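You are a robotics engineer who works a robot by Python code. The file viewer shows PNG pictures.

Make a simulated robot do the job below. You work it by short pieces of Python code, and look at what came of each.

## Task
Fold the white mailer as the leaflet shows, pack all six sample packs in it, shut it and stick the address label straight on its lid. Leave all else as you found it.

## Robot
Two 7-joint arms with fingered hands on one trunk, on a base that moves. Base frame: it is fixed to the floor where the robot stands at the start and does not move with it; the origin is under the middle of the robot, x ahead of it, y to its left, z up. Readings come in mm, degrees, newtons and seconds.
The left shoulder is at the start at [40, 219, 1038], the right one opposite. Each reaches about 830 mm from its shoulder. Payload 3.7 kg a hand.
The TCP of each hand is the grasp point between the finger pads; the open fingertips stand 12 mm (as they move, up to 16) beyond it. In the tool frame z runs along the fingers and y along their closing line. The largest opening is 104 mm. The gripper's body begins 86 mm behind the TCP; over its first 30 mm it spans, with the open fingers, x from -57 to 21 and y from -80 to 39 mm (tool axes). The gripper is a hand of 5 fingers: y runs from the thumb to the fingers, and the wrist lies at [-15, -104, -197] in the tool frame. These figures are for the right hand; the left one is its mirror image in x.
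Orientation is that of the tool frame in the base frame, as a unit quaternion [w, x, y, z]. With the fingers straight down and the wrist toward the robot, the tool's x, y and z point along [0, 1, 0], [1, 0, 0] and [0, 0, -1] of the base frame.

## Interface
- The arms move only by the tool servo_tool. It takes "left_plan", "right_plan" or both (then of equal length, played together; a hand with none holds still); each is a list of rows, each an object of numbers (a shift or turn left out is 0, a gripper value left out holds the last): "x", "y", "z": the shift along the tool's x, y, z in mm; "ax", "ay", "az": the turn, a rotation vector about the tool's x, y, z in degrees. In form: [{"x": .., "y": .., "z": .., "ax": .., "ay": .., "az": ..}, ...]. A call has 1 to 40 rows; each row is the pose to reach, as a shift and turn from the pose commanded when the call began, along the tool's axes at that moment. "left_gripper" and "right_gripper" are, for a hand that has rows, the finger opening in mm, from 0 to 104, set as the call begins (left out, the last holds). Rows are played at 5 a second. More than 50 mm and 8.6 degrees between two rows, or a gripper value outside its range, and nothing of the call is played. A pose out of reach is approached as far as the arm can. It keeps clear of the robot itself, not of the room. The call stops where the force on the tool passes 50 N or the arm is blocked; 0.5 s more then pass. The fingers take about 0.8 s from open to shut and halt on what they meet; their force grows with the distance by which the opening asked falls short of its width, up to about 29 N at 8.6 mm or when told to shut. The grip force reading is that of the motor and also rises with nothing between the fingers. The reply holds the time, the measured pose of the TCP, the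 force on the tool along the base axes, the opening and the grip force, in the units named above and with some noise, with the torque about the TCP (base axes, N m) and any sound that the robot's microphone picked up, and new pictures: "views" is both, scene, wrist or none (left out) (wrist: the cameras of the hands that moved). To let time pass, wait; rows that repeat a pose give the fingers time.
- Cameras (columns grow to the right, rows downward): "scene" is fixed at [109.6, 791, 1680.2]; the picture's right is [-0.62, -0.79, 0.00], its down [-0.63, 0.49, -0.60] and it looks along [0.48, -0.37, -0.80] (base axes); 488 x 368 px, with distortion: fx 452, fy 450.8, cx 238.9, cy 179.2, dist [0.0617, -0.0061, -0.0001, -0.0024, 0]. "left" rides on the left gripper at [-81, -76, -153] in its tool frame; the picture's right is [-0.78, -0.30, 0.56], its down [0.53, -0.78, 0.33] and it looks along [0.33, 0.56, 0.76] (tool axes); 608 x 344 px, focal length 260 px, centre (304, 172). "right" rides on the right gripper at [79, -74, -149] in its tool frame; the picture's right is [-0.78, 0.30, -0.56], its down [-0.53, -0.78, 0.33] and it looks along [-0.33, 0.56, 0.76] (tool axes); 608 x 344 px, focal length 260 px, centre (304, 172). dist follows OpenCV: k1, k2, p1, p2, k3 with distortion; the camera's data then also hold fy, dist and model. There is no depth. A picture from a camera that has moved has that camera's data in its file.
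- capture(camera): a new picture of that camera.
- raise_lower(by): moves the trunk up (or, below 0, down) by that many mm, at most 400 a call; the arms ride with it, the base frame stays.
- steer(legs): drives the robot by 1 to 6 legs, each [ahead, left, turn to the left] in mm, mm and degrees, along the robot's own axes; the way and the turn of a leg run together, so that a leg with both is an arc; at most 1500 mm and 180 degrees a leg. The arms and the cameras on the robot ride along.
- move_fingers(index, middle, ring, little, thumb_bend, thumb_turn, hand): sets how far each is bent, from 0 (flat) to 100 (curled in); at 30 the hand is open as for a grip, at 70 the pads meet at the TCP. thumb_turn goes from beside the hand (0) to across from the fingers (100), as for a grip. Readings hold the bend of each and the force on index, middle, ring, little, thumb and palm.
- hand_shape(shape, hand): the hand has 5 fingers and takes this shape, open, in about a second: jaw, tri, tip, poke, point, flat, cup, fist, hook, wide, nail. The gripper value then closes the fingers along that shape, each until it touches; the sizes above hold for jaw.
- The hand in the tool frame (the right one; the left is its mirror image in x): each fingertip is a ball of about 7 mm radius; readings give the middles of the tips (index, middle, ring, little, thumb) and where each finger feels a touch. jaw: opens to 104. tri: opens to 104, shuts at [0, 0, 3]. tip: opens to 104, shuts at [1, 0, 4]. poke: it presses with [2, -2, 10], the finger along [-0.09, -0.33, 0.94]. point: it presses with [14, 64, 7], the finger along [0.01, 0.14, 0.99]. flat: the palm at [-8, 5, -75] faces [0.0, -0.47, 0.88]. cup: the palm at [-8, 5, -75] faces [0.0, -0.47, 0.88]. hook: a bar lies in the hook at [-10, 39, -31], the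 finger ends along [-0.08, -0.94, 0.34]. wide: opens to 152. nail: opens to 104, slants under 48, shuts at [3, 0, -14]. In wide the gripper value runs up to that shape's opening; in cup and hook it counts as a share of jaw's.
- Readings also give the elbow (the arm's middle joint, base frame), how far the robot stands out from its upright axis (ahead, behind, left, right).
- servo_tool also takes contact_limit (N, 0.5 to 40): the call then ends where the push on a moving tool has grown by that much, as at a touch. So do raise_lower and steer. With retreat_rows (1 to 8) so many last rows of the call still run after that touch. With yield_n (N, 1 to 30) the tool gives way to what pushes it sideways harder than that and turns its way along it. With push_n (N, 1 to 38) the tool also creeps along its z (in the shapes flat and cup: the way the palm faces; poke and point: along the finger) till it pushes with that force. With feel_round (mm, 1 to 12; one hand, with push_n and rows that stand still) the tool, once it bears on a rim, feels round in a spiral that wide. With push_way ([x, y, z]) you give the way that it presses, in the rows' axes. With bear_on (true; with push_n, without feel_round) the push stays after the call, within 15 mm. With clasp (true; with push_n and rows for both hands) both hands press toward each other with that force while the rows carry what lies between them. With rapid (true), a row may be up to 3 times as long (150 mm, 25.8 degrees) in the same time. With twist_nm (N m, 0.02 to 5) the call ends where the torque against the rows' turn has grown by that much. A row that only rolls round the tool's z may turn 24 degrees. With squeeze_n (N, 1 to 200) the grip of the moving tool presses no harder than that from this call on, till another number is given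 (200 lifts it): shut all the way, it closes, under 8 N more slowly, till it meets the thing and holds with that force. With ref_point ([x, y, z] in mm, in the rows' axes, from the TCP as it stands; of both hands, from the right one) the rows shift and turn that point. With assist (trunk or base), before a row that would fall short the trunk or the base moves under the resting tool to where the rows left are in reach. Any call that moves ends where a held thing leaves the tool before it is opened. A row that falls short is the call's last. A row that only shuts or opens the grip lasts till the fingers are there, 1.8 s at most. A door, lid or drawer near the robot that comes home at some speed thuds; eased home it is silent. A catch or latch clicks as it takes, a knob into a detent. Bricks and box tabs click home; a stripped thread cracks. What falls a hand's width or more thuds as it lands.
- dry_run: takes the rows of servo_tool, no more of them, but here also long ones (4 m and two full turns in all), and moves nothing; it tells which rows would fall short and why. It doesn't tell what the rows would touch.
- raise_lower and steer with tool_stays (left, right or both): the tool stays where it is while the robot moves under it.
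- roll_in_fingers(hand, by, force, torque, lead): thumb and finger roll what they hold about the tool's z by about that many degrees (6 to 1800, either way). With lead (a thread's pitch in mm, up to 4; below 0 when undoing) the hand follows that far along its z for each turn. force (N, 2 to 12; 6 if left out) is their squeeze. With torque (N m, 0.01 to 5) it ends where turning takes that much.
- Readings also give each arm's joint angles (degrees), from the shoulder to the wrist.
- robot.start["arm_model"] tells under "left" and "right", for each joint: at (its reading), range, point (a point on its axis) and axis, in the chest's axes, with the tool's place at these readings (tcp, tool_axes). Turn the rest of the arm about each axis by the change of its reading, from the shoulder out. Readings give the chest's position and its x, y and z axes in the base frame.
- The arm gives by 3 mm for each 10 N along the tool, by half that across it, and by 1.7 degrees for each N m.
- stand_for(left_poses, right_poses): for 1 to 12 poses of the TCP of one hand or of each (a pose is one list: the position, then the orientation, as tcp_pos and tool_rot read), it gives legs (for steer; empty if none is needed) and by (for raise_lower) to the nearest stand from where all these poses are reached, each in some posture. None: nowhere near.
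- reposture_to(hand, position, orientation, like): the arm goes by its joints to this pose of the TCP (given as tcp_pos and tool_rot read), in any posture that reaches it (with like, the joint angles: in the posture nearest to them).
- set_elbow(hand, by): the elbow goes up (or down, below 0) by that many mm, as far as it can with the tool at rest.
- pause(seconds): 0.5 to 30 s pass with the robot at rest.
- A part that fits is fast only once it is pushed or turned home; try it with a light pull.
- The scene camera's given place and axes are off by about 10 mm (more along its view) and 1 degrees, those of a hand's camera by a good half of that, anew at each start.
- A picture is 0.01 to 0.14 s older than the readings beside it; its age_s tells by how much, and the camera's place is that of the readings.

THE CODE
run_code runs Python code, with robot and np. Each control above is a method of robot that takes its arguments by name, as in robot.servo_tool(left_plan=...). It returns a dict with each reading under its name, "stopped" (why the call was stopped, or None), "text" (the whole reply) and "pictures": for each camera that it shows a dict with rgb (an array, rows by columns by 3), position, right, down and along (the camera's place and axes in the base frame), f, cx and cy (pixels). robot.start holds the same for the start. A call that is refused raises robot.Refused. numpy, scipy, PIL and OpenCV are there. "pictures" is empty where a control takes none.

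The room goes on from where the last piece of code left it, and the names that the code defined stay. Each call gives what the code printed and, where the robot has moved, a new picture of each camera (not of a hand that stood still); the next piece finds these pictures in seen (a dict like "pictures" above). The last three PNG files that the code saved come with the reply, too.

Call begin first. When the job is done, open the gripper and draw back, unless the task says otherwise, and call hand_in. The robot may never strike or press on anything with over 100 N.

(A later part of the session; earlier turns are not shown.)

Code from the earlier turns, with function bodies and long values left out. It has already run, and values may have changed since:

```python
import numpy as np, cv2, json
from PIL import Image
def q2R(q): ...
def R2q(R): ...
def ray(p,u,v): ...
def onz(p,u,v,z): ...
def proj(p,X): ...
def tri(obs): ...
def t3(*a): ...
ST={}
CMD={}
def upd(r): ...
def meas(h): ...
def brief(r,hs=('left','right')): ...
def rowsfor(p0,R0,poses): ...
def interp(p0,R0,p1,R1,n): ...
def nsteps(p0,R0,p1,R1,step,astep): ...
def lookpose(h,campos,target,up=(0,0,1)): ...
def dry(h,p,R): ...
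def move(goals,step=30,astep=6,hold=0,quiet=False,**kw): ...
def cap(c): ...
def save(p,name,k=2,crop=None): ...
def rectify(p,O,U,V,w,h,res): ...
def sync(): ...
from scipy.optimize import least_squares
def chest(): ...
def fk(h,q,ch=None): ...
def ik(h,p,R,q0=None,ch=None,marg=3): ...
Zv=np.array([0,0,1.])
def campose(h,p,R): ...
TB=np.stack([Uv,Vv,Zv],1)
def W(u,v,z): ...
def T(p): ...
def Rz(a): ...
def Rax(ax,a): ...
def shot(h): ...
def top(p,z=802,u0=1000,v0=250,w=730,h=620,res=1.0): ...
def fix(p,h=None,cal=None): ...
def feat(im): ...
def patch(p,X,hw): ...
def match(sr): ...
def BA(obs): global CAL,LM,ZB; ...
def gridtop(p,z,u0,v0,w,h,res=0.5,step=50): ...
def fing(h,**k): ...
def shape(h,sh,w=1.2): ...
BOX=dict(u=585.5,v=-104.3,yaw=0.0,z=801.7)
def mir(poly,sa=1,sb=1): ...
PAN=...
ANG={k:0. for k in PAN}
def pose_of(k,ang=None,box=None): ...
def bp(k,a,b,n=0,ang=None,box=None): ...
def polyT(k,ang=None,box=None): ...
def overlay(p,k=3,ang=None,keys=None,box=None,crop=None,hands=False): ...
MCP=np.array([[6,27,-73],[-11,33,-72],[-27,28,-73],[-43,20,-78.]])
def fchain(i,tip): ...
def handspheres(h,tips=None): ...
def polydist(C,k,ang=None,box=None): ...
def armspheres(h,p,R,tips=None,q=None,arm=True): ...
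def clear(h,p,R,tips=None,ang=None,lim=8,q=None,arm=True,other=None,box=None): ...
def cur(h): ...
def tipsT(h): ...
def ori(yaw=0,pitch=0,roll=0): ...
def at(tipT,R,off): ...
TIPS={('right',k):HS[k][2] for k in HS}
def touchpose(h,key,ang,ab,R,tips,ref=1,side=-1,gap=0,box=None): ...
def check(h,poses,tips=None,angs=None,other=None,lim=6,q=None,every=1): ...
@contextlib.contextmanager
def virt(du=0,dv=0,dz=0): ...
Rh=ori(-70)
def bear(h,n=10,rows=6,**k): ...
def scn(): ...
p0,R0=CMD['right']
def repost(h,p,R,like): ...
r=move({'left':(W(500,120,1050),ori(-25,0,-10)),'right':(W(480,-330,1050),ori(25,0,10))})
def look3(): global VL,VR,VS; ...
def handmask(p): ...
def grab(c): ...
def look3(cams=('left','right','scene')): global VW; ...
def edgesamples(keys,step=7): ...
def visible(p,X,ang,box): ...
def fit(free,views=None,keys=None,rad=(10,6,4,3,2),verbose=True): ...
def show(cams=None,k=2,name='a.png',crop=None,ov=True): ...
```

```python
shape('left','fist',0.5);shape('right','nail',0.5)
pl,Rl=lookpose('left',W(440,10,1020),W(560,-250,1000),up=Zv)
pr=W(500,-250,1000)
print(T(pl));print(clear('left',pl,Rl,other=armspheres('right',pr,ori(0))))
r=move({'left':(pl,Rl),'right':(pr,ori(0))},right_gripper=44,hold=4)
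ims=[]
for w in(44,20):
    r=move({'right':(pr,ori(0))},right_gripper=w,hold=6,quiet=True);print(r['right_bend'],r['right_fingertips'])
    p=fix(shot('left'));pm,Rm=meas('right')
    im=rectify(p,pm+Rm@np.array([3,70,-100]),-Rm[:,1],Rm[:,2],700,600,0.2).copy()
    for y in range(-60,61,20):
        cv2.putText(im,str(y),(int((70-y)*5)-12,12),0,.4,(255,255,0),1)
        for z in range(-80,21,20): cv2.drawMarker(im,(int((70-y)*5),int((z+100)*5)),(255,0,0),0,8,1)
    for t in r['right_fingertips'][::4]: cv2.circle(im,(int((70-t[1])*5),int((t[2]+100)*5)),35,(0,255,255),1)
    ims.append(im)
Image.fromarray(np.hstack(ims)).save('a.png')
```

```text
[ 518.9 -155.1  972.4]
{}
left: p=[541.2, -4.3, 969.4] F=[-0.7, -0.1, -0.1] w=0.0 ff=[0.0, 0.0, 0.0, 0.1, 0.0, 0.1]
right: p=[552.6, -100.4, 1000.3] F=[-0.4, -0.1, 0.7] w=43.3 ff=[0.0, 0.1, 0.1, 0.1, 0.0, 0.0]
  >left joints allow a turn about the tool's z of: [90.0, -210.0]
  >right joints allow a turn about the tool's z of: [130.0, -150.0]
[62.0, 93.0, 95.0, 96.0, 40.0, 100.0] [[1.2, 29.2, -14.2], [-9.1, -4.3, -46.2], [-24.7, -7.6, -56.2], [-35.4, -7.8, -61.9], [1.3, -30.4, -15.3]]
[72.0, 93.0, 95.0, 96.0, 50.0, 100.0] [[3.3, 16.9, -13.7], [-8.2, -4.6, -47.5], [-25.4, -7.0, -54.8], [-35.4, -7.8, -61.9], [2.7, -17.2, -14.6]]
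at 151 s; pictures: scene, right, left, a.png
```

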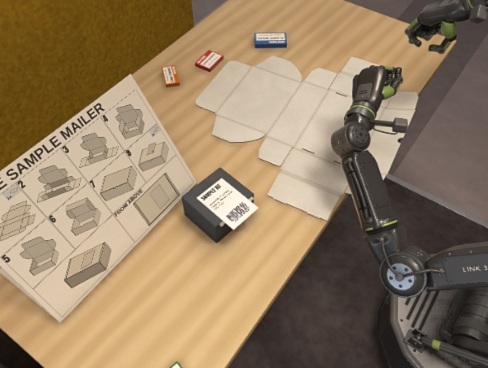

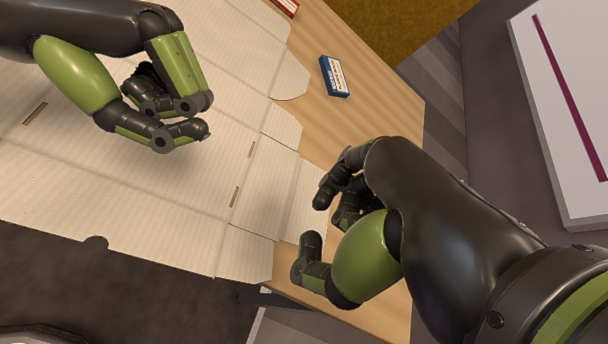

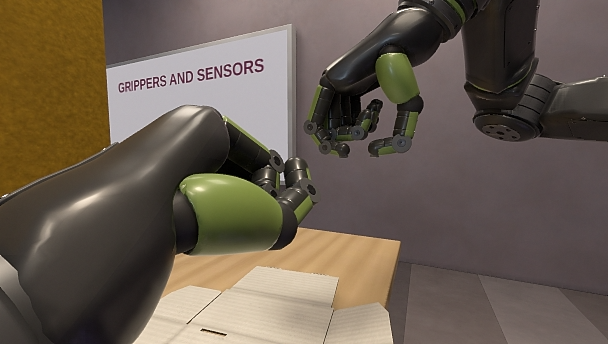

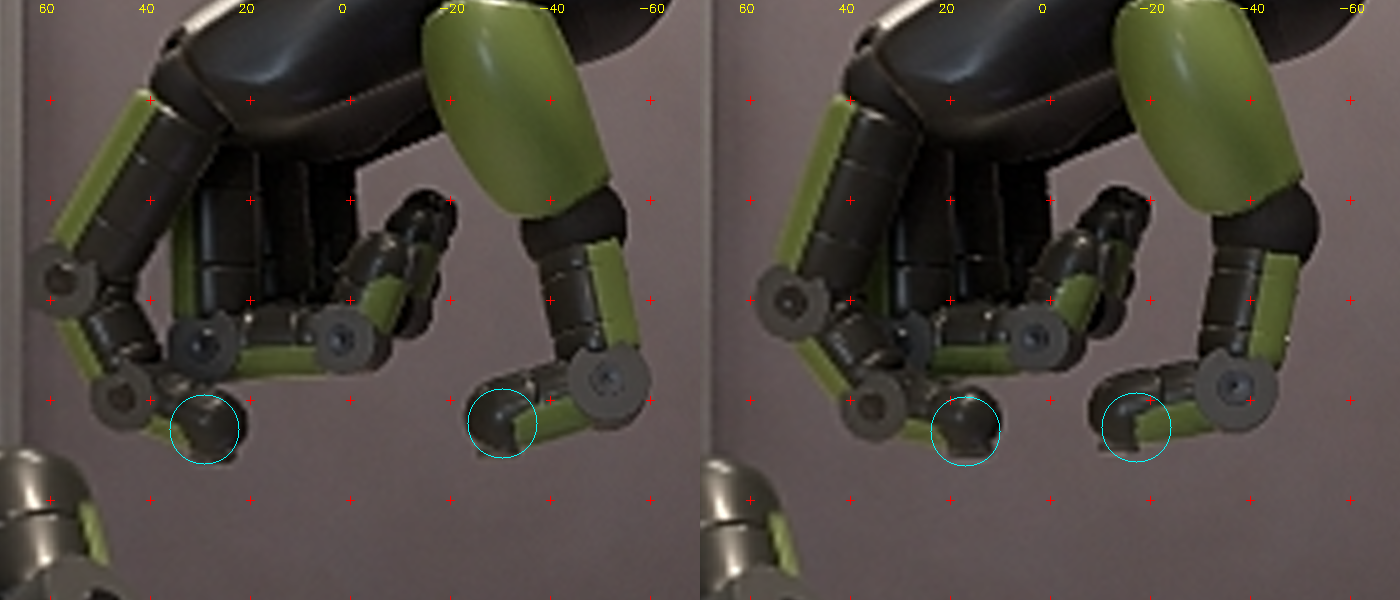

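```python
def B2T(a,b,z=0): return np.array([BOX['u'],BOX['v'],BOX['z']])+Rz(BOX['yaw'])@np.array([a,b,z],float)
def BW(a,b,z=0): return TB@B2T(a,b,z)
def bori(yaw=0,pitch=0,roll=0): return ori(yaw+BOX['yaw'],pitch,roll)
def press(h,n,maxd=25,way=(0,0,-1),quiet=False):
    """position-controlled press: go down till the upward force is about n"""
    way=TB@np.array(way,float);d=0
    for i in range(8):
        f=-np.array(ST[h+'_ft_force'])@way
        if f>n*0.85: break
        st=min(6,max(1.0,(n-f)*0.4));d+=st
        if d>maxd: break
        CMDs=(CMD[h][0]+way*st,CMD[h][1]);r=move({h:CMDs},step=3,hold=2,quiet=True);CMD[h]=CMDs
    if not quiet: print(h,'press',round(d,1),'F',T(ST[h+'_ft_force']),ST[h+'_finger forces'],'z',ST[h+'_tcp_pos'][2])
shape('left','jaw',0.3);shape('right','flat',0.3)
Rh=bori(-75,-2.5)
r=move({'right':(W(480,-350,1000),ori(30,0)),'left':(BW(20,0,90),Rh)},left_gripper=104,hold=2)
r=move({'left':(BW(20,0,22),Rh)},step=15,quiet=True)
r=move({'left':(BW(20,0,0),Rh)},step=4,contact_limit=2.5,quiet=True);print(tipsT('left'))
press('left',7)
```

```text
Traceback (most recent call last):
  File "code40", line 15, in <module>
    shape('left','jaw',0.3);shape('right','flat',0.3)
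    ~~~~~^^^^^^^^^^^^^^^^^^
  File "code23", line 3, in shape
    upd(robot.hand_shape(shape=sh,hand=h)); return upd(robot.pause(seconds=w))
                                                       ~~~~~~~~~~~^^^^^^^^^^^
Refused: 0.3 is not a number from 0.5 to 30
at 152 s; pictures: scene, left
```

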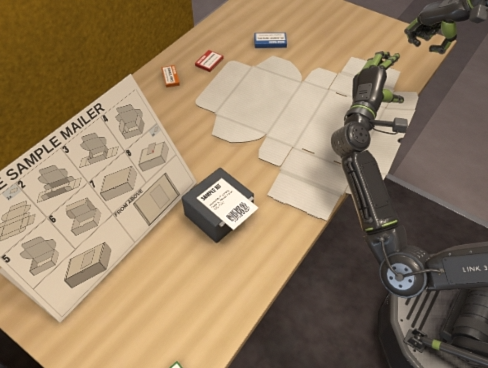

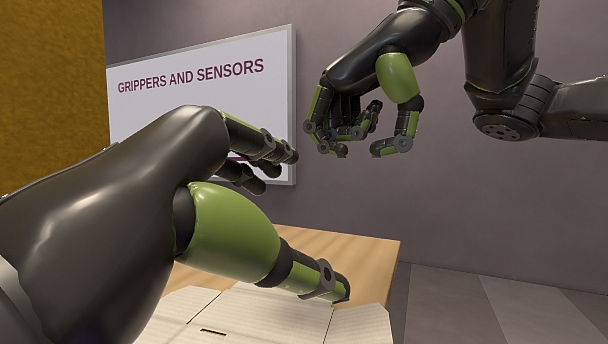

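```python
Rh=bori(-75,-2.5)
r=move({'right':(W(480,-380,1000),ori(30,0))},quiet=True)
shape('right','flat',0.5)
r=move({'left':(BW(20,0,90),Rh)},left_gripper=104,hold=2)
r=move({'left':(BW(20,0,22),Rh)},step=15,quiet=True)
r=move({'left':(BW(20,0,0),Rh)},step=4,contact_limit=2.5,quiet=True);print(tipsT('left'))
press('left',7)
```

```text
left: p=[623.2, 79.0, 893.8] F=[-0.4, 0.8, -0.7] w=99.0 ff=[0.0, 0.0, 0.0, 0.0, 0.0, 0.0]
  >left joints allow a turn about the tool's z of: [30.0, -140.0]
[[ 636.6 -154.3  812.2]
 [ 652.4 -149.4  810.3]
 [ 667.8 -142.8  814.5]
 [ 681.5 -135.8  834.8]
 [ 596.5  -44.8  818.7]]
left press 3.8 F [-0.4  0.   6.3] [0.0, 5.3, 0.0, 0.1, 0.0, 0.0] z 816.4
at 162 s; pictures: scene, right, left
```

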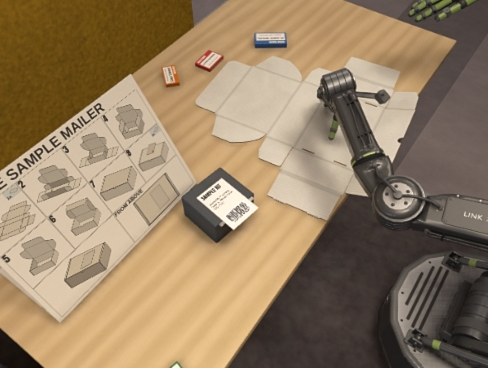

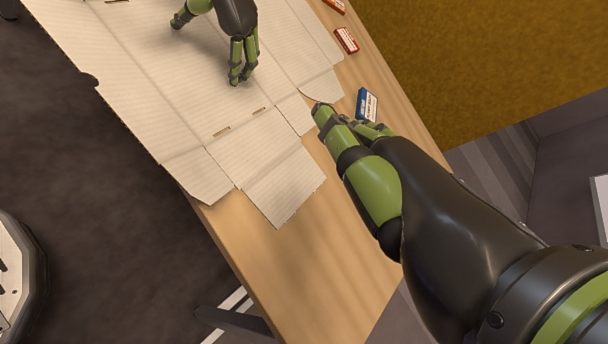

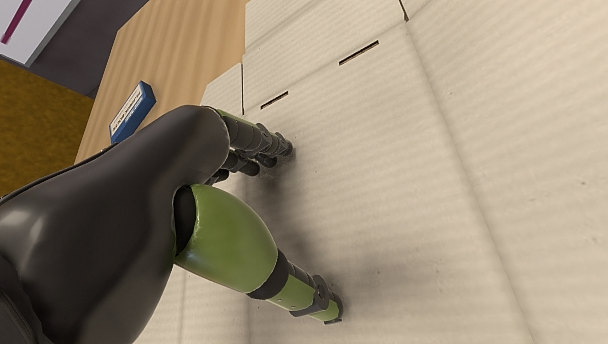

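```python
def level(h,i=1,j=4,extra=0.0):
    t=tipsT(h);d=t[j]-t[i];L=np.linalg.norm(d[:2]);ang=np.degrees(np.arctan2(d[2]+extra,L))
    ax=TB@np.cross([0,0,1],np.r_[d[:2]/L,0]);Rr=Rax(ax,ang);piv=TB@t[i]
    g=(piv+Rr@(CMD[h][0]-piv),Rr@CMD[h][1]);r=move({h:g},astep=1.5,hold=3,quiet=True);CMD[h]=g
    print('level',round(ang,1),T(ST[h+'_ft_force']),ST[h+'_finger forces'],tipsT(h)[:,2])
level('left',extra=1.0)
```

```text
level 3.9 [0.3 0.9 4.5] [0.0, 3.0, 0.0, 0.1, 1.6, 0.0] [810.9 809.3 813.6 833.9 807.3]
at 163 s; pictures: scene, left
```

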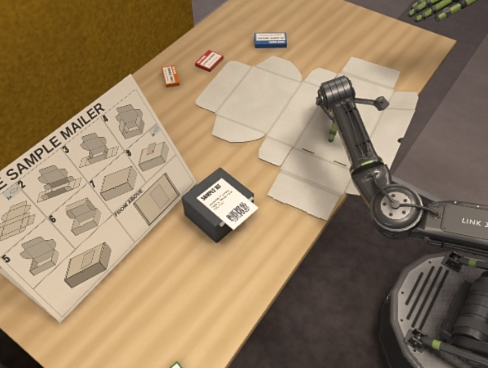

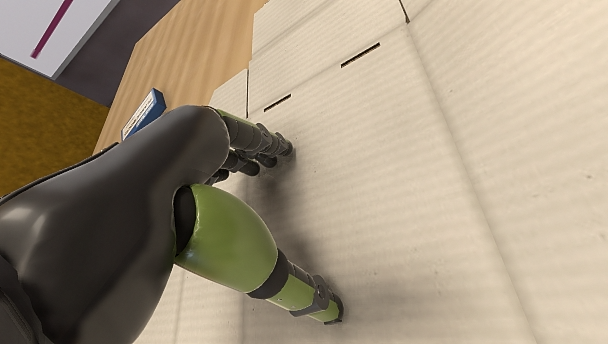

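```python
press('left',8)
def slide(h,u,v,yaw,step=6):
    c0=W(BOX['u'],BOX['v'],0);c1=W(u,v,0);Rr=Rz(yaw-BOX['yaw'])
    p,R=CMD[h];g=(c1+Rr@(p-c0),Rr@R)
    r=move({h:g},step=step,astep=1.2,hold=2,quiet=True);print(r.get('stopped'),T(r[h+'_ft_force']),r[h+'_finger forces'])
    BOX.update(u=u,v=v,yaw=yaw)
slide('left',565,-145,0)
look3(('right','left'));fit(['u','v','yaw']);show(['right'])
```

```text
left press 2.4 F [-1.7  0.9  7.9] [0.1, 4.5, 0.1, 0.0, 3.2, 0.0] z 813.2
None [ 3.2  1.8 10.3] [0.1, 5.6, 0.1, 0.0, 4.5, 0.0]
{'u': 561.1, 'v': -138.9, 'yaw': 0.1} med 0.37 n 62
at 169 s; pictures: scene, left, a.png
```

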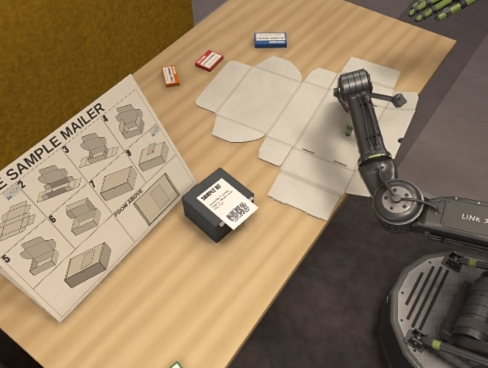

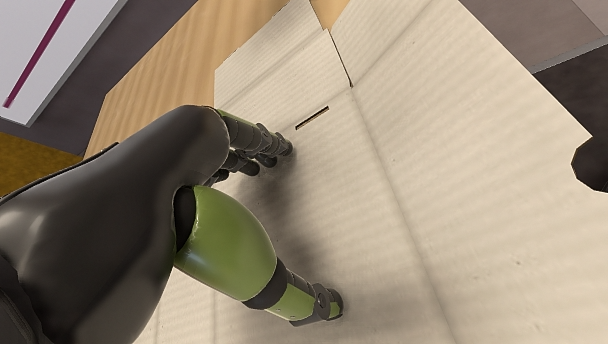

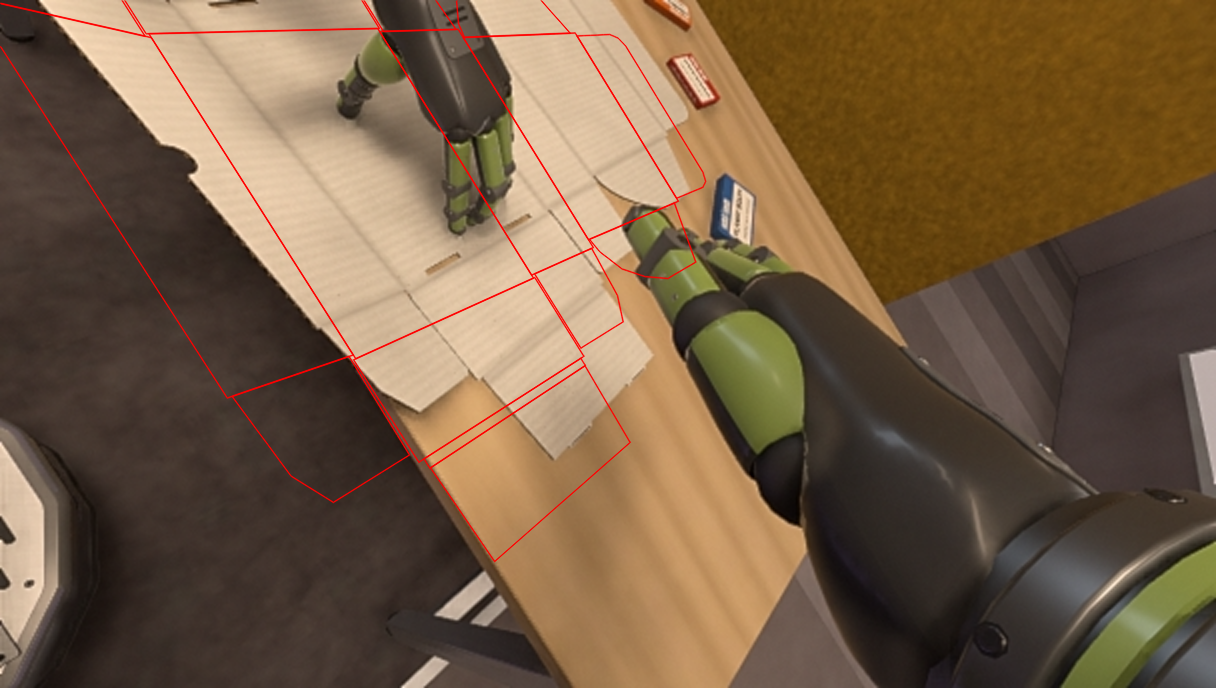

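```python
BOX.update(u=600.6,v=-101,yaw=7.8)
r=move({'left':(CMD['left'][0]+[0,0,25],None)},step=8,quiet=True)
Rh=bori(-80,0)
r=move({'left':(BW(10,0,50),Rh)},quiet=True)
r=shape('left','wide',1.0);print(r['left_width'],r['left_fingertips'],tipsT('left'))
look3(('right','left','scene'));fit(['u','v','yaw']);show(['right'])
```

```text
152.0 [[-5.8, 81.6, -15.6], [10.3, 83.3, -13.1], [28.4, 82.7, -17.2], [45.3, 77.9, -37.7], [0.1, -82.8, -15.2]] [[ 629.1 -180.3  867.6]
 [ 645.  -177.1  865.1]
 [ 662.  -171.   869.2]
 [ 676.6 -161.2  889.7]
 [ 584.9  -21.9  866. ]]
{'u': 600.8, 'v': -103.4, 'yaw': 8.0} med 0.44 n 1011
at 174 s; pictures: scene, left, a.png
```

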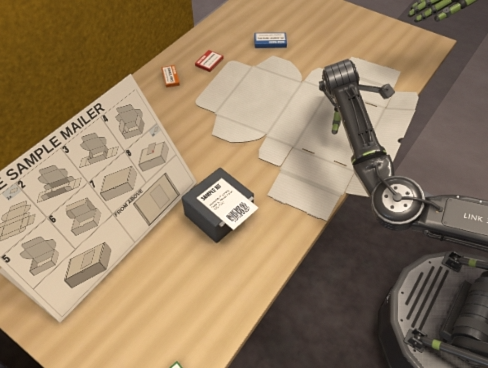

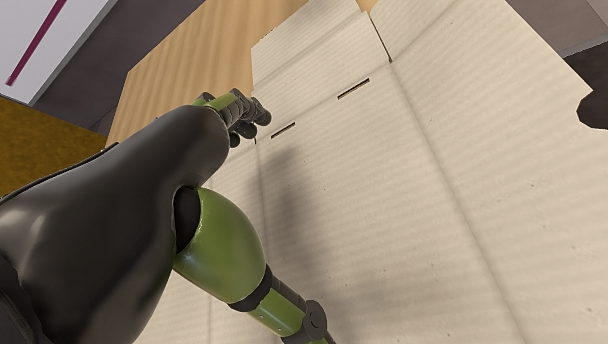

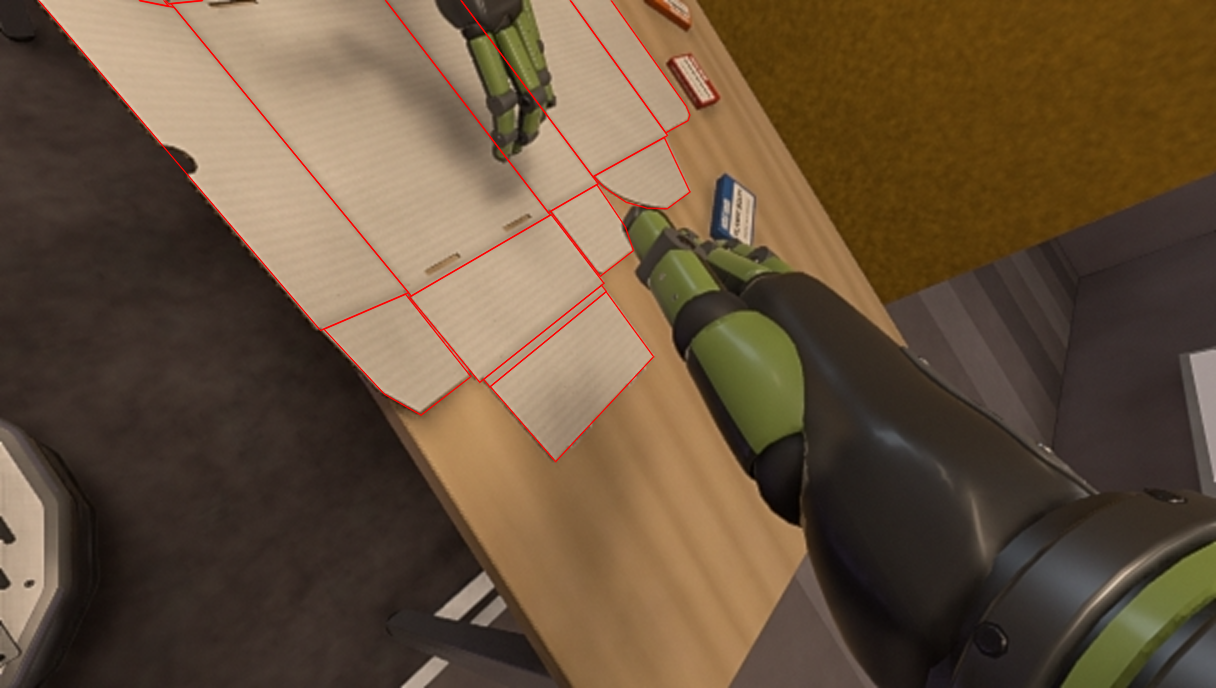

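```python
def touchdown(h,n,guess=810,lim=2.5):
    zmin=tipsT(h)[:,2].min();p,R=CMD[h]
    if zmin-guess>10: move({h:(p-[0,0,zmin-guess-8],R)},step=15,quiet=True)
    p,R=CMD[h];r=move({h:(p-[0,0,20],R)},step=3,contact_limit=lim,quiet=True)
    print('touch',bool(r.get('stopped')),tipsT(h)[:,2]);press(h,n)
touchdown('left',7)
slide('left',BOX['u']-12,BOX['v']-12,6)
look3(('right','left','scene'));fit(['u','v','yaw'],rad=(14,8,4,2));show(['right'])
```

```text
touch True [812.  809.5 813.7 834.2 811. ]
left press 4.8 F [-1.8  0.4  7. ] [0.1, 5.5, 0.0, 0.1, 1.4, 0.0] z 795.7
None [3.  1.  5.9] [0.1, 4.4, 0.1, 0.1, 1.6, 0.0]
{'u': 600.4, 'v': -103.4, 'yaw': 8.0} med 0.43 n 1132
at 181 s; pictures: scene, left, a.png
```

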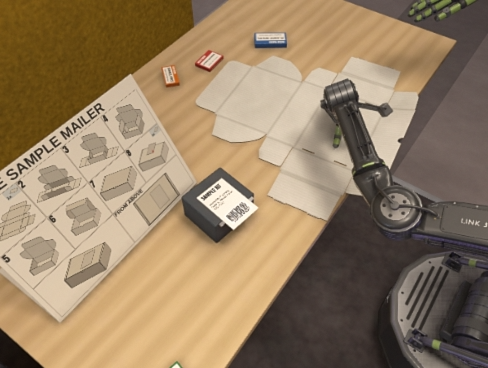

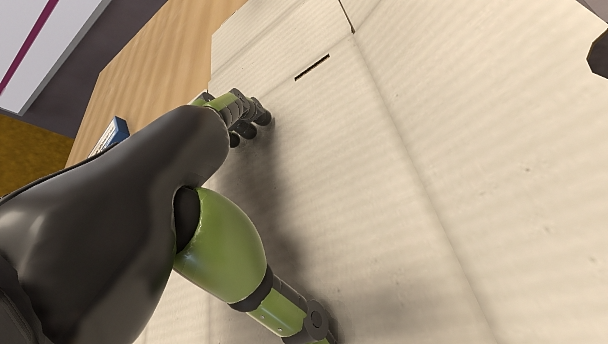

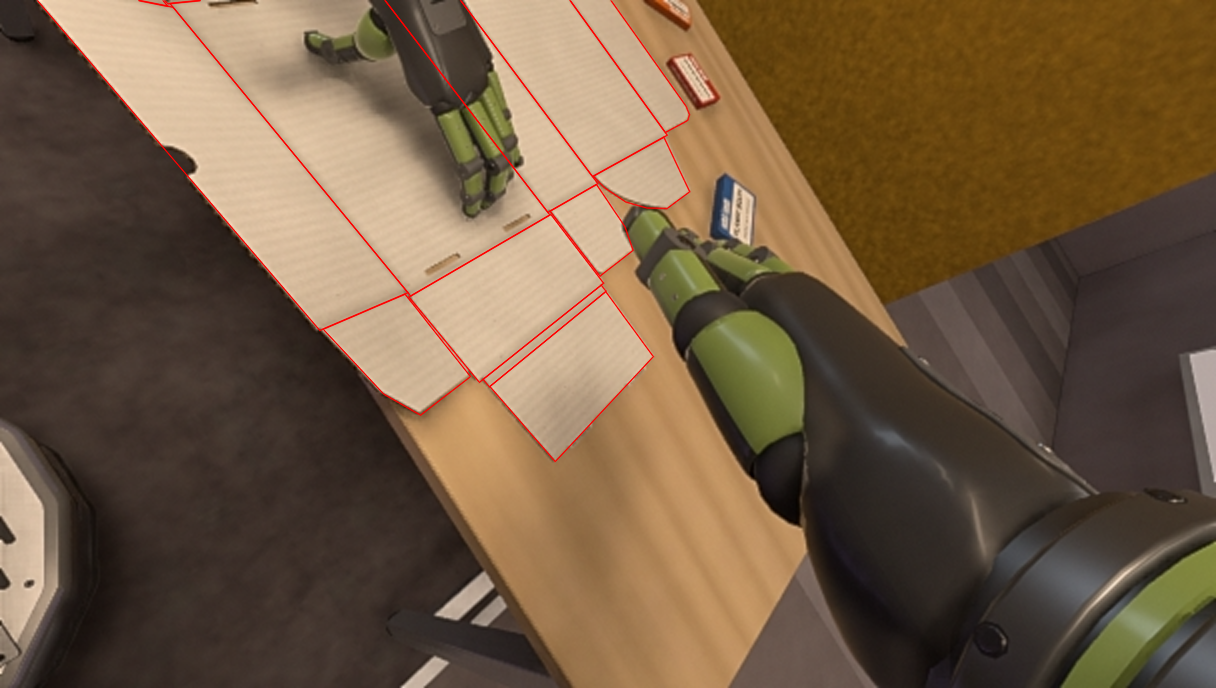

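```python
r=move({'left':(CMD['left'][0]+[0,0,50],None)},step=10,quiet=True)
TIPS[('left','wide')]=np.array(ST['left_fingertips']);TIPS[('right','wide')]=TIPS[('left','wide')]*[-1,1,1]
def pose_of(k,ang=None,box=None):
    ang=ANG if ang is None else {**ANG,**ang};box=box or BOX
    par,hp,out,_=PAN[k]
    if par is None:
        R=Rz(box['yaw']);t=np.array([box['u'],box['v'],box['z']])
        if box.get('tilt'):
            Rt=Rax([0,1,0],box['tilt']);h=np.array([81.5,0,0]);t=t+R@(h-Rt@h);R=R@Rt
        return R,t
    R,t=pose_of(par,ang,box)
    ax=np.cross([out[0],out[1],0],[0,0,1]);Rh=Rax(ax,ang[k]);h=np.array([hp[0],hp[1],0.])
    return R@Rh,t+R@(h-Rh@h)
def check(h,poses,tips=None,angs=None,other=None,lim=6,q=None,every=1,boxes=None):
    q=np.array(ST[h+'_joint angles'] if q is None else q);p0,R0=CMD[h]
    for i,(p,R) in enumerate(poses):
        for pp,RR in interp(p0,R0,p,R,nsteps(p0,R0,p,R,80,20)): q,e,ea=ik(h,pp,RR,q)
        p0,R0=p,R
        if i%every==0 or e>1 or i==len(poses)-1: print(h[0],i,T(p),np.round(q).astype(int),'' if e<1 and ea<.5 else f'SHORT {e:.0f} {ea:.0f}',clear(h,p,R,tips,angs[i] if angs else None,lim=lim,q=q,other=other,box=boxes[i] if boxes else None))
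    return q
tw=TIPS[('left','wide')];tf=np.array(ST['right_fingertips'])
for lean in(0,15):
  Rh=TB@Rz(BOX['yaw'])@Rax([0,1,0],lean)@TB.T@ori(-90,1)
  ph=at(B2T(120,80,8),Rh,tw[4])
  with virt(100,-80,50):
    q=check('left',[ph]*3,tw,[{'B':t,'F':15} for t in(50,60,70)],boxes=[dict(BOX,tilt=t) for t in(50,60,70)],lim=25)
oth=armspheres('left',*ph,tw,q)
Rf=bori(40,5)
ths=(0,15,30,45,60)
path=[touchpose('right','F',{'B':t,'F':15},(-81.5-52,-30),Rf,tf,ref=2,box=dict(BOX,tilt=t))[0] for t in ths]
for d in((100,-80,50),(80,-150,50),(60,-100,80)):
  with virt(*d):
    print(d);check('right',[(path[0][0]+W(-40,-60,-10),Rf)]+path,tf,[{}]+[{'B':t,'F':15} for t in ths],boxes=[BOX]+[dict(BOX,tilt=t) for t in ths],other=oth)
    check('left',[ph],tw,[{'B':60,'F':15}],boxes=[dict(BOX,tilt=60)],lim=25)
```

```text
l 0 [719.9 -91.4 795.2] [ 68  21 -59  52  93 -74 -62]  {'F': (16.7, 'fore'), 'B': (0.2, 'thumb3'), 'L': (11.6, 'ring3'), 'EFl': (-49.3, 'fore'), 'Sl': (6.9, 'fore'), 'Rl': (13.6, 'fore'), 'Il': (15.0, 'fore'), 'table': (2.7, 'thumb3')}
l 1 [719.9 -91.4 795.2] [ 68  21 -59  52  93 -74 -62]  {'base': (9.9, 'fore'), 'F': (0.4, 'fore'), 'B': (0.2, 'thumb3'), 'L': (11.6, 'ring3'), 'EFl': (-52.6, 'fore'), 'Sl': (-9.3, 'fore'), 'Rl': (0.6, 'fore'), 'Il': (4.8, 'fore'), 'table': (2.7, 'thumb3')}
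l 2 [719.9 -91.4 795.2] [ 68  21 -59  52  93 -74 -62]  {'base': (-13.0, 'cam'), 'F': (-15.4, 'cam'), 'B': (0.2, 'thumb3'), 'L': (11.6, 'ring3'), 'EFl': (-50.8, 'fore'), 'Sl': (-21.8, 'fore'), 'Rl': (3.8, 'fore'), 'Il': (8.1, 'fore'), 'table': (2.7, 'thumb3')}
l 0 [716.1 -91.9 795.7] [ 78   3 -58   8  98 -88 -77] SHORT 1 0 {'F': (-24.3, 'fore'), 'B': (-3.2, 'ring3'), 'L': (7.9, 'ring3'), 'EFl': (-24.4, 'fore'), 'Dr': (24.5, 'ring3'), 'table': (-0.7, 'ring3')}
l 1 [716.1 -91.9 795.7] [ 78   3 -58   8  98 -88 -77] SHORT 1 0 {'base': (16.2, 'fore'), 'F': (-43.4, 'fore'), 'B': (-3.2, 'ring3'), 'L': (7.9, 'ring3'), 'EFl': (-47.9, 'fore'), 'Sl': (15.1, 'fore'), 'Dr': (24.5, 'ring3'), 'table': (-0.7, 'ring3')}
l 2 [716.1 -91.9 795.7] [ 78   3 -58   8  98 -88 -77] SHORT 1 0 {'base': (3.3, 'fore'), 'F': (-47.1, 'fore'), 'B': (-3.2, 'ring3'), 'L': (7.9, 'ring3'), 'EFl': (-47.7, 'fore'), 'Sl': (1.8, 'fore'), 'Dr': (24.5, 'ring3'), 'table': (-0.7, 'ring3')}
(100, -80, 50)
r 0 [ 336.4 -261.   738.9] [  72   43 -129  141   -4  -56   83] SHORT 41 4 {}
r 1 [ 376.4 -201.   748.9] [  80   26 -125  141    9  -68   90] SHORT 6 1 {'F': (0.0, 'little1')}
r 2 [ 384.2 -199.9  816.7] [ 108   18 -128  141   29  -54  101] SHORT 26 4 {'F': (0.1, 'little2')}
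r 3 [ 409.8 -196.4  876.7] [ 129   17 -129  141   41  -39  103] SHORT 18 4 {'F': (0.0, 'little2')}
r 4 [ 448.9 -190.9  924.8] [ 139   20 -130  140   49  -32   98]  {'F': (0.0, 'little2')}
r 5 [ 494.9 -184.4  958.3] [ 150   14 -139  130   60  -14   91]  {'F': (-0.0, 'ring3')}
l 0 [716.1 -91.9 795.7] [ 78   3 -58   8  98 -88 -77] SHORT 1 0 {'base': (16.1, 'fore'), 'F': (-43.2, 'fore'), 'B': (-3.2, 'ring3'), 'L': (7.9, 'ring3'), 'EFl': (-47.8, 'fore'), 'Sl': (15.0, 'fore'), 'Dr': (24.5, 'ring3'), 'table': (-0.7, 'ring3')}
(80, -150, 50)
r 0 [ 336.4 -261.   738.9] [  82   17 -131  141    6  -73  100] SHORT 6 0 {}
r 1 [ 376.4 -201.   748.9] [  86   10 -123  132   18  -68   98]  {'F': (0.0, 'little1')}
r 2 [ 384.2 -199.9  816.7] [  96   12 -115  137   31  -67   95]  {'F': (0.1, 'little2')}
r 3 [ 409.8 -196.4  876.7] [ 105   16 -108  135   46  -62   88]  {'F': (0.0, 'little2')}
r 4 [ 448.9 -190.9  924.8] [ 111   19 -103  128   60  -56   76]  {'F': (0.0, 'little2')}
r 5 [ 494.9 -184.4  958.3] [ 113   20 -101  118   70  -53   63]  {'F': (-0.0, 'ring3')}
l 0 [716.1 -91.9 795.7] [ 78   9 -57   8  96 -90 -82] SHORT 13 3 {'base': (18.6, 'fore'), 'F': (-43.3, 'fore'), 'B': (-3.2, 'ring3'), 'L': (7.9, 'ring3'), 'EFl': (-35.0, 'fore'), 'Sl': (19.6, 'fore'), 'Dr': (24.5, 'ring3'), 'table': (-0.7, 'ring3')}
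(60, -100, 80)
r 0 [ 336.4 -261.   738.9] [  55   45 -110  140    2  -62   67]  {}
r 1 [ 376.4 -201.   748.9] [  60   32 -104  131   12  -65   67]  {'F': (0.0, 'little1')}
r 2 [ 384.2 -199.9  816.7] [ 68  32 -98 138  25 -71  66]  {'F': (0.1, 'little2')}
r 3 [ 409.8 -196.4  876.7] [ 77  32 -91 137  41 -71  63]  {'F': (0.0, 'little2')}
r 4 [ 448.9 -190.9  924.8] [ 84  32 -85 131  53 -69  56]  {'F': (0.0, 'little2')}
r 5 [ 494.9 -184.4  958.3] [ 88  30 -82 121  62 -67  47]  {'F': (-0.0, 'ring3')}
l 0 [716.1 -91.9 795.7] [ 76   4 -57   8  97 -82 -81] SHORT 24 6 {'base': (22.0, 'fore'), 'F': (-45.2, 'fore'), 'B': (-3.2, 'ring3'), 'L': (7.9, 'ring3'), 'EFl': (-43.5, 'fore'), 'Sl': (21.1, 'fore'), 'Dr': (24.5, 'ring3'), 'table': (-0.7, 'ring3')}
at 183 s; pictures: scene, left
```

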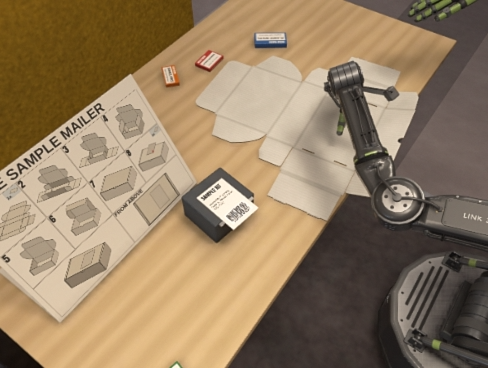

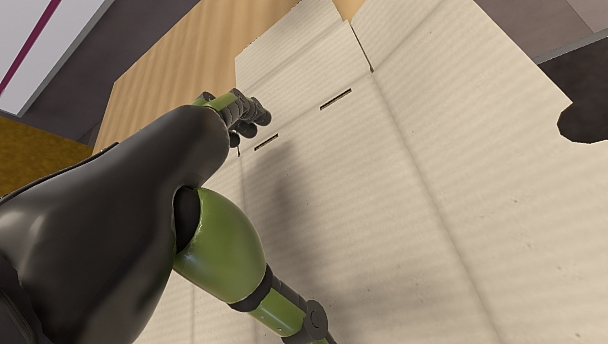

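```python
r=move({'left':(W(500,0,960),bori(-75))},quiet=True)
shape('left','point',1.0)
r=upd(robot.steer(legs=[[145,0,0]]));sync();brief(r);print(T(chest()[0]),r['stands out'])
tp=np.array(ST['left_fingertips']);print(tp)
Rp=bori(-70,0)
X=bp('F',-81.5-66,25,8);print(X)
check('left',[at(X+[0,0,40],Rp,tp[0]),at(X+[0,0,-40],Rp,tp[0])],tp,[{},{'F':-15}],lim=15)
Rf=bori(72,25)
check('right',[at(B2T(215,-330,60),Rf,tf[1]),at(B2T(215,-220,14),Rf,tf[1]),at(B2T(215,-85,14),Rf,tf[1])],tf,[{'B':22}]*3,lim=25)
```

```text
left: p=[618.4, 181.5, 960.9] F=[0.6, 0.4, 0.6] w=0.0 ff=[0.1, 0.1, 0.0, 0.1, 0.0, 0.0]
right: p=[706.4, -189.0, 1000.8] F=[-1.3, 0.5, -0.1] w=0.0 ff=[0.0, 0.0, 0.0, 0.1, 0.1, 0.0]
[ 167.6 -114.4 1034.2] [569.0, 410.0, 490.0, 577.0]
[[-14.   63.    0.4]
 [  9.   -6.6 -58. ]
 [ 24.8  -9.1 -62. ]
 [ 36.6 -10.7 -67.1]
 [-18.1  30.8 -27.3]]
[458.7 -98.  834.1]
l 0 [441.5 -35.8 874.5] [ 61  43 -46 141  81 -88  25] SHORT 18 4 {}
l 1 [441.5 -35.8 794.5] [ 39  43 -45 141  64 -84  14] SHORT 18 4 {'F': (-0.1, 'index3')}
r 0 [ 832.9 -484.6  799.8] [  78   32  -48    8  112  -90 -104] SHORT 44 11 {}
r 1 [ 817.6 -375.7  753.8] [  74   23  -46    8  112  -87 -103] SHORT 19 5 {'table': (0.6, 'thumb1')}
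r 2 [ 798.8 -242.   753.8] [ 66  20 -49  32 113 -75 -87]  {'B': (-0.7, 'thumb3'), 'L': (8.0, 'index1'), 'EBr': (-10.7, 'thumb1'), 'Dr': (-3.5, 'palm'), 'table': (0.6, 'thumb1')}
at 189 s; pictures: scene, right, left
```

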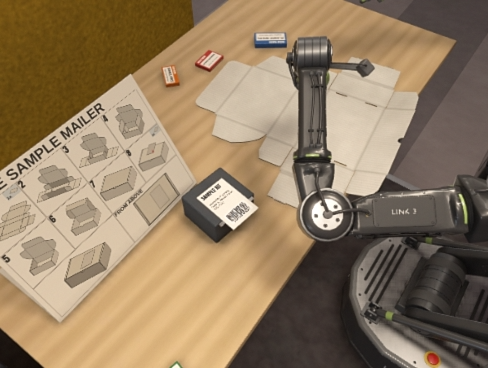

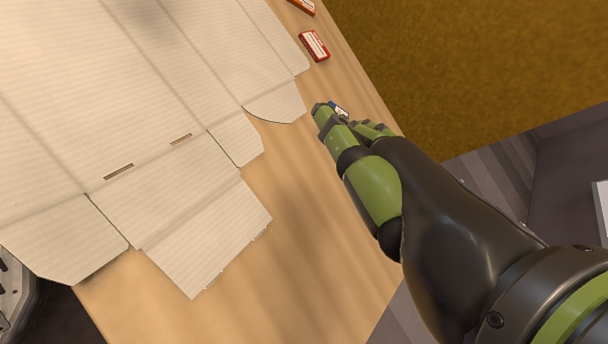

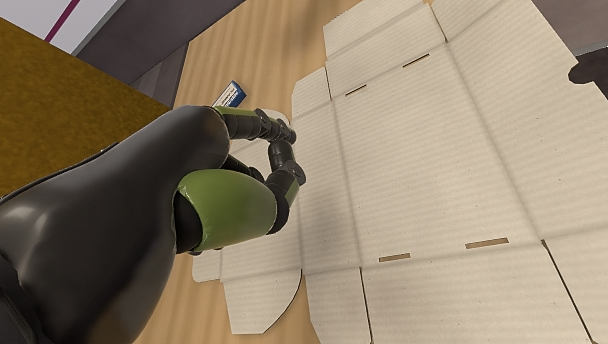

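```python
def touchpose(h,keys,ang,ab,R,tips,ref=1,side=-1,gap=0,box=None):
    if isinstance(keys,str): keys=[keys]
    key=keys[0]
    Rp,t=pose_of(key,ang,box);n=Rp[:,2]*side
    X=bp(key,ab[0],ab[1],0,ang,box)
    C,r,nm=handspheres(h,tips)
    off=np.array(tips[ref]);Ct=((C-off)@R.T)@TB+X
    d=120.
    D=lambda d: np.min([polydist(Ct+n*d,k,ang,box) for k in keys],0)-r
    for _ in range(200):
        m=D(d).min()
        if m<0.1 or d<-50: break
        d-=m
    return at(X+n*(d+gap),R,off),round(d,1),str(nm[D(d).argmin()])
Rp=bori(-85,0)
X=bp('F',-81.5-66,55,8);print(X)
Rf=bori(72,30)
pathB=[];angB=[]
for th in(25,40,55,70,85,100,115,130):
    an={'B':th,'L':12};pz,d,nm=touchpose('right',['L','Dr','B','EBr'],an,(215,-75),Rf,tf,ref=1);pathB.append(pz);angB.append(an);print(th,d,nm)
with virt(20,-70,0):
    check('left',[at(X+[0,0,40],Rp,tp[0]),at(X+[0,0,-40],Rp,tp[0])],tp,[{},{'F':-15}],lim=15)
    check('right',[at(B2T(215,-260,100),Rf,tf[1]),at(B2T(215,-220,35),Rf,tf[1]),at(B2T(215,-75,35),Rf,tf[1])]+pathB,tf,[{'B':35}]*3+angB,lim=20)
```

```text
[454.5 -68.3 834.1]
25 51.9 thumb1
40 65.7 thumb1
55 75.4 thumb2
70 87.8 thumb1
85 91.2 thumb1
100 89.1 thumb1
115 82.0 thumb1
130 70.1 thumb1
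l 0 [454.   -3.8 874.5] [ 58  78 -46 141 108 -67 -18] SHORT 5 1 {}
l 1 [454.   -3.8 794.5] [ 43  79 -52 141  93 -56 -23] SHORT 4 1 {'F': (-0.1, 'index3')}
r 0 [ 824.2 -409.7  832.4] [ 80  22 -54   8 124 -92 -97] SHORT 1 0 {}
r 1 [ 818.6 -370.   767.4] [ 71  21 -54  15 125 -85 -98]  {'table': (12.0, 'thumb1')}
r 2 [ 798.4 -226.5  767.4] [ 62  22 -57  49 121 -61 -78]  {'B': (1.5, 'thumb3'), 'L': (3.9, 'thumb3'), 'EBr': (-5.2, 'thumb1'), 'Dr': (0.8, 'palm'), 'table': (12.0, 'thumb1')}
r 3 [ 811.5 -224.6  756.5] [ 64  18 -56  40 122 -64 -83]  {'B': (3.8, 'thumb3'), 'L': (3.8, 'thumb3'), 'EBr': (0.0, 'thumb1'), 'Dr': (1.1, 'palm'), 'table': (1.2, 'thumb1')}
r 4 [ 811.1 -224.7  785.2] [ 65  20 -57  45 121 -63 -78]  {'B': (4.1, 'thumb3'), 'L': (5.1, 'thumb3'), 'EBr': (0.0, 'thumb1'), 'Dr': (3.8, 'thumb3')}
r 5 [ 801.5 -226.   817.5] [ 67  24 -57  53 120 -62 -72]  {'B': (9.3, 'thumb2'), 'L': (5.1, 'thumb3'), 'EBr': (5.8, 'thumb1'), 'Dr': (0.1, 'thumb2')}
r 6 [ 787.2 -228.   848.2] [ 68  27 -58  62 120 -60 -65]  {'L': (11.4, 'thumb3'), 'Dr': (0.0, 'thumb1')}
r 7 [ 756.7 -232.3  876.3] [ 68  34 -58  74 119 -58 -57]  {'L': (12.8, 'thumb3'), 'Dr': (0.0, 'thumb1')}
r 8 [ 714.9 -238.2  894.3] [ 67  41 -58  87 118 -54 -50]  {'L': (13.8, 'thumb3'), 'Dr': (0.0, 'thumb1')}
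r 9 [ 666.1 -245.   897.1] [ 65  48 -58 101 117 -50 -44]  {'L': (14.0, 'thumb2'), 'Dr': (-0.0, 'thumb1')}
r 10 [ 616.6 -252.   882.1] [ 60  55 -59 113 115 -44 -41]  {'L': (14.0, 'thumb2'), 'Dr': (0.0, 'thumb1')}
at 189 s; pictures: none, as the robot has not moved
```

```python
def handspheres(h,tips=None):
    tips=np.array(tips if tips is not None else ST[h+'_fingertips'],float).copy()
    if h=='left': tips[:,0]*=-1
    S=[]
    def seg(a,b,r1,r2,name):
        a=np.array(a,float);b=np.array(b,float);n=max(2,int(np.linalg.norm(b-a)/7)+1)
        for t in np.linspace(0,1,n): S.append((a+(b-a)*t,r1+(r2-r1)*t,name))
    for i,nm in enumerate(['index','middle','ring','little']):
        c=fchain(i,tips[i]);seg(c[0],c[1],9,8.5,nm+'1');seg(c[1],c[2],8.5,8,nm+'2');seg(c[2],c[3],7.5,7,nm+'3')
        seg(MCP[i]+[0,-3,-8],[-16+(MCP[i][0]+16)*.7,-40,-113],13,18,'palm')
    b=np.array([10,-23,-97.]);t=tips[4];d=t-b;r=np.linalg.norm(d);L=np.array([49,35,22.])
    cs=np.radians(np.linspace(0,90,91));rr=np.abs(L[0]+L[1]*np.exp(1j*cs)+L[2]*np.exp(2j*cs));c=cs[np.argmin(abs(rr-r))]
    pts=np.array([0,L[0],L[0]+L[1]*np.exp(1j*c),L[0]+L[1]*np.exp(1j*c)+L[2]*np.exp(2j*c)]);pts=pts/pts[-1]
    w=np.clip((t[0]-18)/20,0,1)
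    e1=d/r;e2=(1-w)*np.array([-.2,1,-.2])+w*np.array([-1,.6,0]);e2=e2-e1*(e1@e2);e2/=np.linalg.norm(e2)
    c=[b+r*(z.real*e1+z.imag*e2) for z in pts]
    seg(c[0],c[1],15,13,'thumb1');seg(c[1],c[2],10,9,'thumb2');seg(c[2],c[3],9,7,'thumb3')
    seg([-16,-58,-138],[-16,-104,-197],33,45,'wrist')
    seg([82,-72,-156],[88,-84,-175],22,22,'cam');seg([88,-84,-175],[20,-84,-170],10,10,'cam')
    C=np.array([x[0] for x in S]);
    if h=='left': C[:,0]*=-1
    return C,np.array([x[1] for x in S]),np.array([x[2] for x in S])
def about(R,axisB,deg):
    return TB@Rz(BOX['yaw'])@Rax(axisB,deg)@Rz(-BOX['yaw'])@TB.T@R
pathB=[];angB=[]
for th,yw,ro in((25,72,0),(40,76,8),(55,82,16),(70,88,24),(85,90,32),(100,90,45),(115,90,58),(130,90,70)):
    Rf=about(bori(yw,32),[0,-1,0],ro)
    an={'B':th,'L':12};pz,d,nm=touchpose('right',['L','Dr','B','EBr'],an,(225,-80),Rf,tf,ref=1);pathB.append(pz);angB.append(an);print(th,d,nm)
Rf=bori(72,32)
with virt(20,-90,0):
    check('left',[at(X+[0,0,40],Rp,tp[0]),at(X+[0,0,-40],Rp,tp[0])],tp,[{},{'F':-15}],lim=15)
    check('right',[at(B2T(225,-250,100),Rf,tf[1]),at(B2T(225,-215,40),Rf,tf[1]),at(B2T(225,-80,40),Rf,tf[1])]+pathB,tf,[{'B':35}]*3+angB,lim=20)
```

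```text
25 57.0 thumb1
40 58.4 thumb1
55 59.4 thumb2
70 58.3 thumb2
85 60.0 thumb2
100 61.0 thumb2
115 61.9 thumb2
130 63.2 thumb2
l 0 [454.   -3.8 874.5] [ 60  85 -50 141 112 -64 -24] SHORT 1 0 {}
l 1 [454.   -3.8 794.5] [ 48  85 -59 141  97 -52 -29]  {'F': (-0.1, 'index3')}
r 0 [ 833.1 -395.9  829.5] [ 79  19 -56   8 127 -89 -97] SHORT 2 0 {}
r 1 [ 828.2 -361.3  769.5] [  73   16  -55    8  128  -84 -101] SHORT 1 0 {}
r 2 [ 809.5 -227.6  769.5] [ 64  18 -58  43 125 -61 -82]  {'B': (2.7, 'thumb3'), 'L': (5.3, 'thumb3'), 'EBr': (-6.6, 'thumb1'), 'Dr': (3.5, 'palm')}
r 3 [ 823.6 -225.6  755.7] [ 66  12 -58  30 126 -65 -88]  {'B': (7.4, 'thumb3'), 'L': (10.7, 'thumb3'), 'EBr': (0.0, 'thumb1'), 'Dr': (6.9, 'thumb3'), 'table': (8.2, 'thumb1')}
r 4 [ 828.3 -227.2  791.3] [ 68  14 -56  34 126 -66 -93]  {'B': (9.0, 'thumb3'), 'L': (9.4, 'thumb3'), 'EBr': (0.0, 'thumb1'), 'Dr': (2.0, 'thumb2')}
r 5 [ 826.  -230.3  826.8] [ 70  16 -55  37 126 -70 -99]  {'B': (18.4, 'thumb3'), 'L': (12.7, 'thumb3'), 'EBr': (11.9, 'thumb2'), 'Dr': (0.0, 'thumb2')}
r 6 [ 813.1 -234.1  859.9] [  71   19  -55   46  125  -71 -102]  {'L': (16.8, 'thumb3'), 'Dr': (-0.0, 'thumb2')}
r 7 [ 790.3 -237.7  884.6] [  68   26  -53   62  124  -67 -101]  {'L': (18.4, 'thumb3'), 'Dr': (0.0, 'thumb2')}
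r 8 [ 765.  -241.3  903.4] [  62   33  -50   79  121  -58 -106]  {'L': (18.5, 'thumb3'), 'Dr': (0.0, 'thumb2')}
r 9 [ 735.9 -245.3  914.6] [  55   39  -46   93  119  -51 -113]  {'L': (18.6, 'thumb3'), 'Dr': (0.0, 'thumb2')}
r 10 [ 704.9 -249.7  916.9] [  46   43  -41  103  118  -44 -123]  {'L': (18.8, 'thumb3'), 'Dr': (-0.0, 'thumb2')}
at 189 s; pictures: none, as the robot has not moved
```

```python
r=upd(robot.move_fingers(hand='right',index=0,middle=0,ring=0,little=0,thumb_bend=100,thumb_turn=100));r=upd(robot.pause(seconds=2))
tf2=np.array(ST['right_fingertips']);print(ST['right_bend'],tf2)
pathB=[];angB=[]
for th,yw,ro in((28,72,0),(40,76,8),(55,82,16),(70,88,24),(85,90,32),(100,90,45),(115,90,58),(130,90,70)):
    Rf=about(bori(yw,32),[0,-1,0],ro)
    an={'B':th,'L':12};pz,d,nm=touchpose('right',['L','Dr','B','EBr'],an,(228,-80),Rf,tf2,ref=1);pathB.append(pz);angB.append(an);print(th,d,nm)
Rf=bori(72,32)
with virt(30,-90,0):
    check('left',[at(X+[0,0,40],Rp,tp[0]),at(X+[0,0,-40],Rp,tp[0])],tp,[{},{'F':-15}],lim=15)
    check('right',[at(B2T(225,-250,100),Rf,tf2[1]),at(B2T(225,-215,65),Rf,tf2[1]),at(B2T(225,-80,65),Rf,tf2[1])]+pathB,tf2,[{'B':35}]*3+angB,lim=20)
```

```text
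[0.0, 0.0, 0.0, 0.0, 98.0, 6.0] [[ 11.8  96.4 -25. ]
 [-11.2 105.6 -19.1]
 [-33.6  97.9 -24.3]
 [-53.9  75.7 -35.8]
 [ 38.2  40.8 -48.1]]
28 60.8 thumb1
40 62.5 thumb1
55 53.3 thumb3
70 54.3 thumb3
85 59.5 thumb2
100 61.6 thumb2
115 63.3 thumb2
130 65.6 thumb2
l 0 [454.   -3.8 874.5] [ 57  86 -46 141 113 -65 -25] SHORT 6 1 {}
l 1 [454.   -3.8 794.5] [ 41  86 -52 141  99 -53 -31] SHORT 5 1 {'F': (-0.1, 'index3')}
r 0 [ 833.1 -395.9  829.5] [ 73  25 -47  24 120 -86 -90]  {}
r 1 [ 828.2 -361.3  794.5] [ 67  24 -47  31 120 -80 -89]  {}
r 2 [ 809.5 -227.6  794.5] [ 62  20 -51  52 115 -62 -74]  {'B': (5.3, 'thumb3'), 'L': (-5.2, 'index2'), 'EBr': (-1.7, 'thumb3'), 'Dr': (-12.4, 'palm')}
r 3 [ 826.7 -225.2  763. ] [ 63  14 -50  37 117 -65 -83]  {'B': (15.8, 'thumb3'), 'EBr': (0.0, 'thumb1'), 'Dr': (9.4, 'palm'), 'table': (8.5, 'thumb1')}
r 4 [ 833.3 -226.5  791.1] [ 65  14 -48  38 117 -67 -90]  {'B': (19.0, 'thumb3'), 'EBr': (0.1, 'thumb1'), 'Dr': (12.2, 'thumb3')}
r 5 [ 821.7 -230.9  831.9] [ 65  18 -47  47 117 -70 -93]  {'L': (18.9, 'index2'), 'EBr': (2.6, 'thumb2'), 'Dr': (0.0, 'thumb3')}
r 6 [ 809.6 -234.5  863.5] [ 66  20 -47  53 117 -72 -97]  {'EBr': (13.9, 'thumb2'), 'Dr': (0.0, 'thumb3')}
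r 7 [ 789.5 -237.8  887.5] [ 64  25 -45  66 116 -69 -97]  {'Dr': (0.0, 'thumb2')}
r 8 [ 764.5 -241.3  906.4] [  57   31  -42   82  114  -62 -101]  {'Dr': (0.1, 'thumb2')}
r 9 [ 735.3 -245.4  917.9] [  50   36  -37   96  112  -55 -108]  {'Dr': (0.0, 'thumb2'), 'table': (19.5, 'upper')}
r 10 [ 704.1 -249.8  920.7] [  41   40  -33  106  110  -49 -117]  {'Dr': (0.1, 'thumb2')}
at 192 s; pictures: scene, right
```

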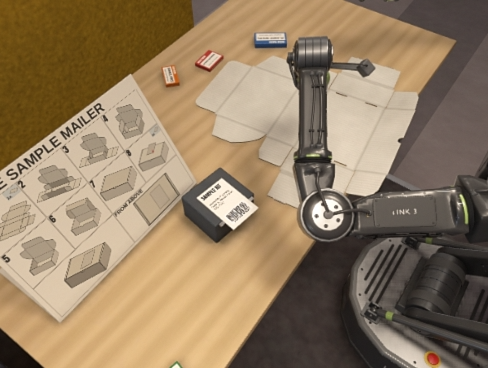

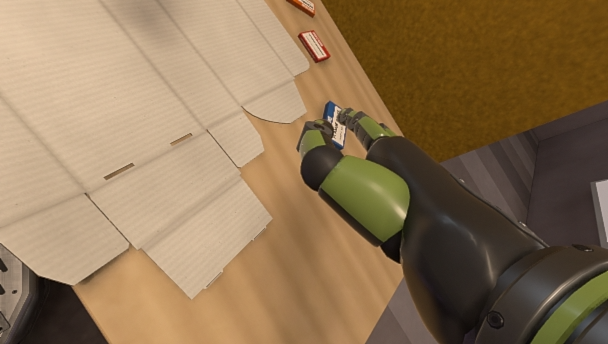

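```python
def fing(h,w=1.0,**k):
    upd(robot.move_fingers(hand=h,**k));r=upd(robot.pause(seconds=w));print(r[h+'_bend'],r[h+'_fingertips'][4],r[h+'_finger forces']);return r
fing('right',1.5,thumb_bend=30,thumb_turn=100)
fing('right',1.5,thumb_bend=85)
fing('right',1.5,thumb_bend=100);
```

```text
[0.0, 0.0, 0.0, 0.0, 31.0, 96.0] [2.1, -59.9, 1.9] [0.0, 0.0, 0.1, 0.0, 0.0, 0.1]
[0.0, 0.0, 0.0, 0.0, 100.0, 72.0] [15.0, 16.2, -8.4] [0.0, 0.1, 0.0, 0.1, 0.0, 0.0]
[0.0, 0.0, 0.0, 0.0, 100.0, 2.0] [37.1, 40.2, -45.7] [0.1, 0.1, 0.0, 0.0, 0.1, 0.1]
at 201 s; pictures: scene
```

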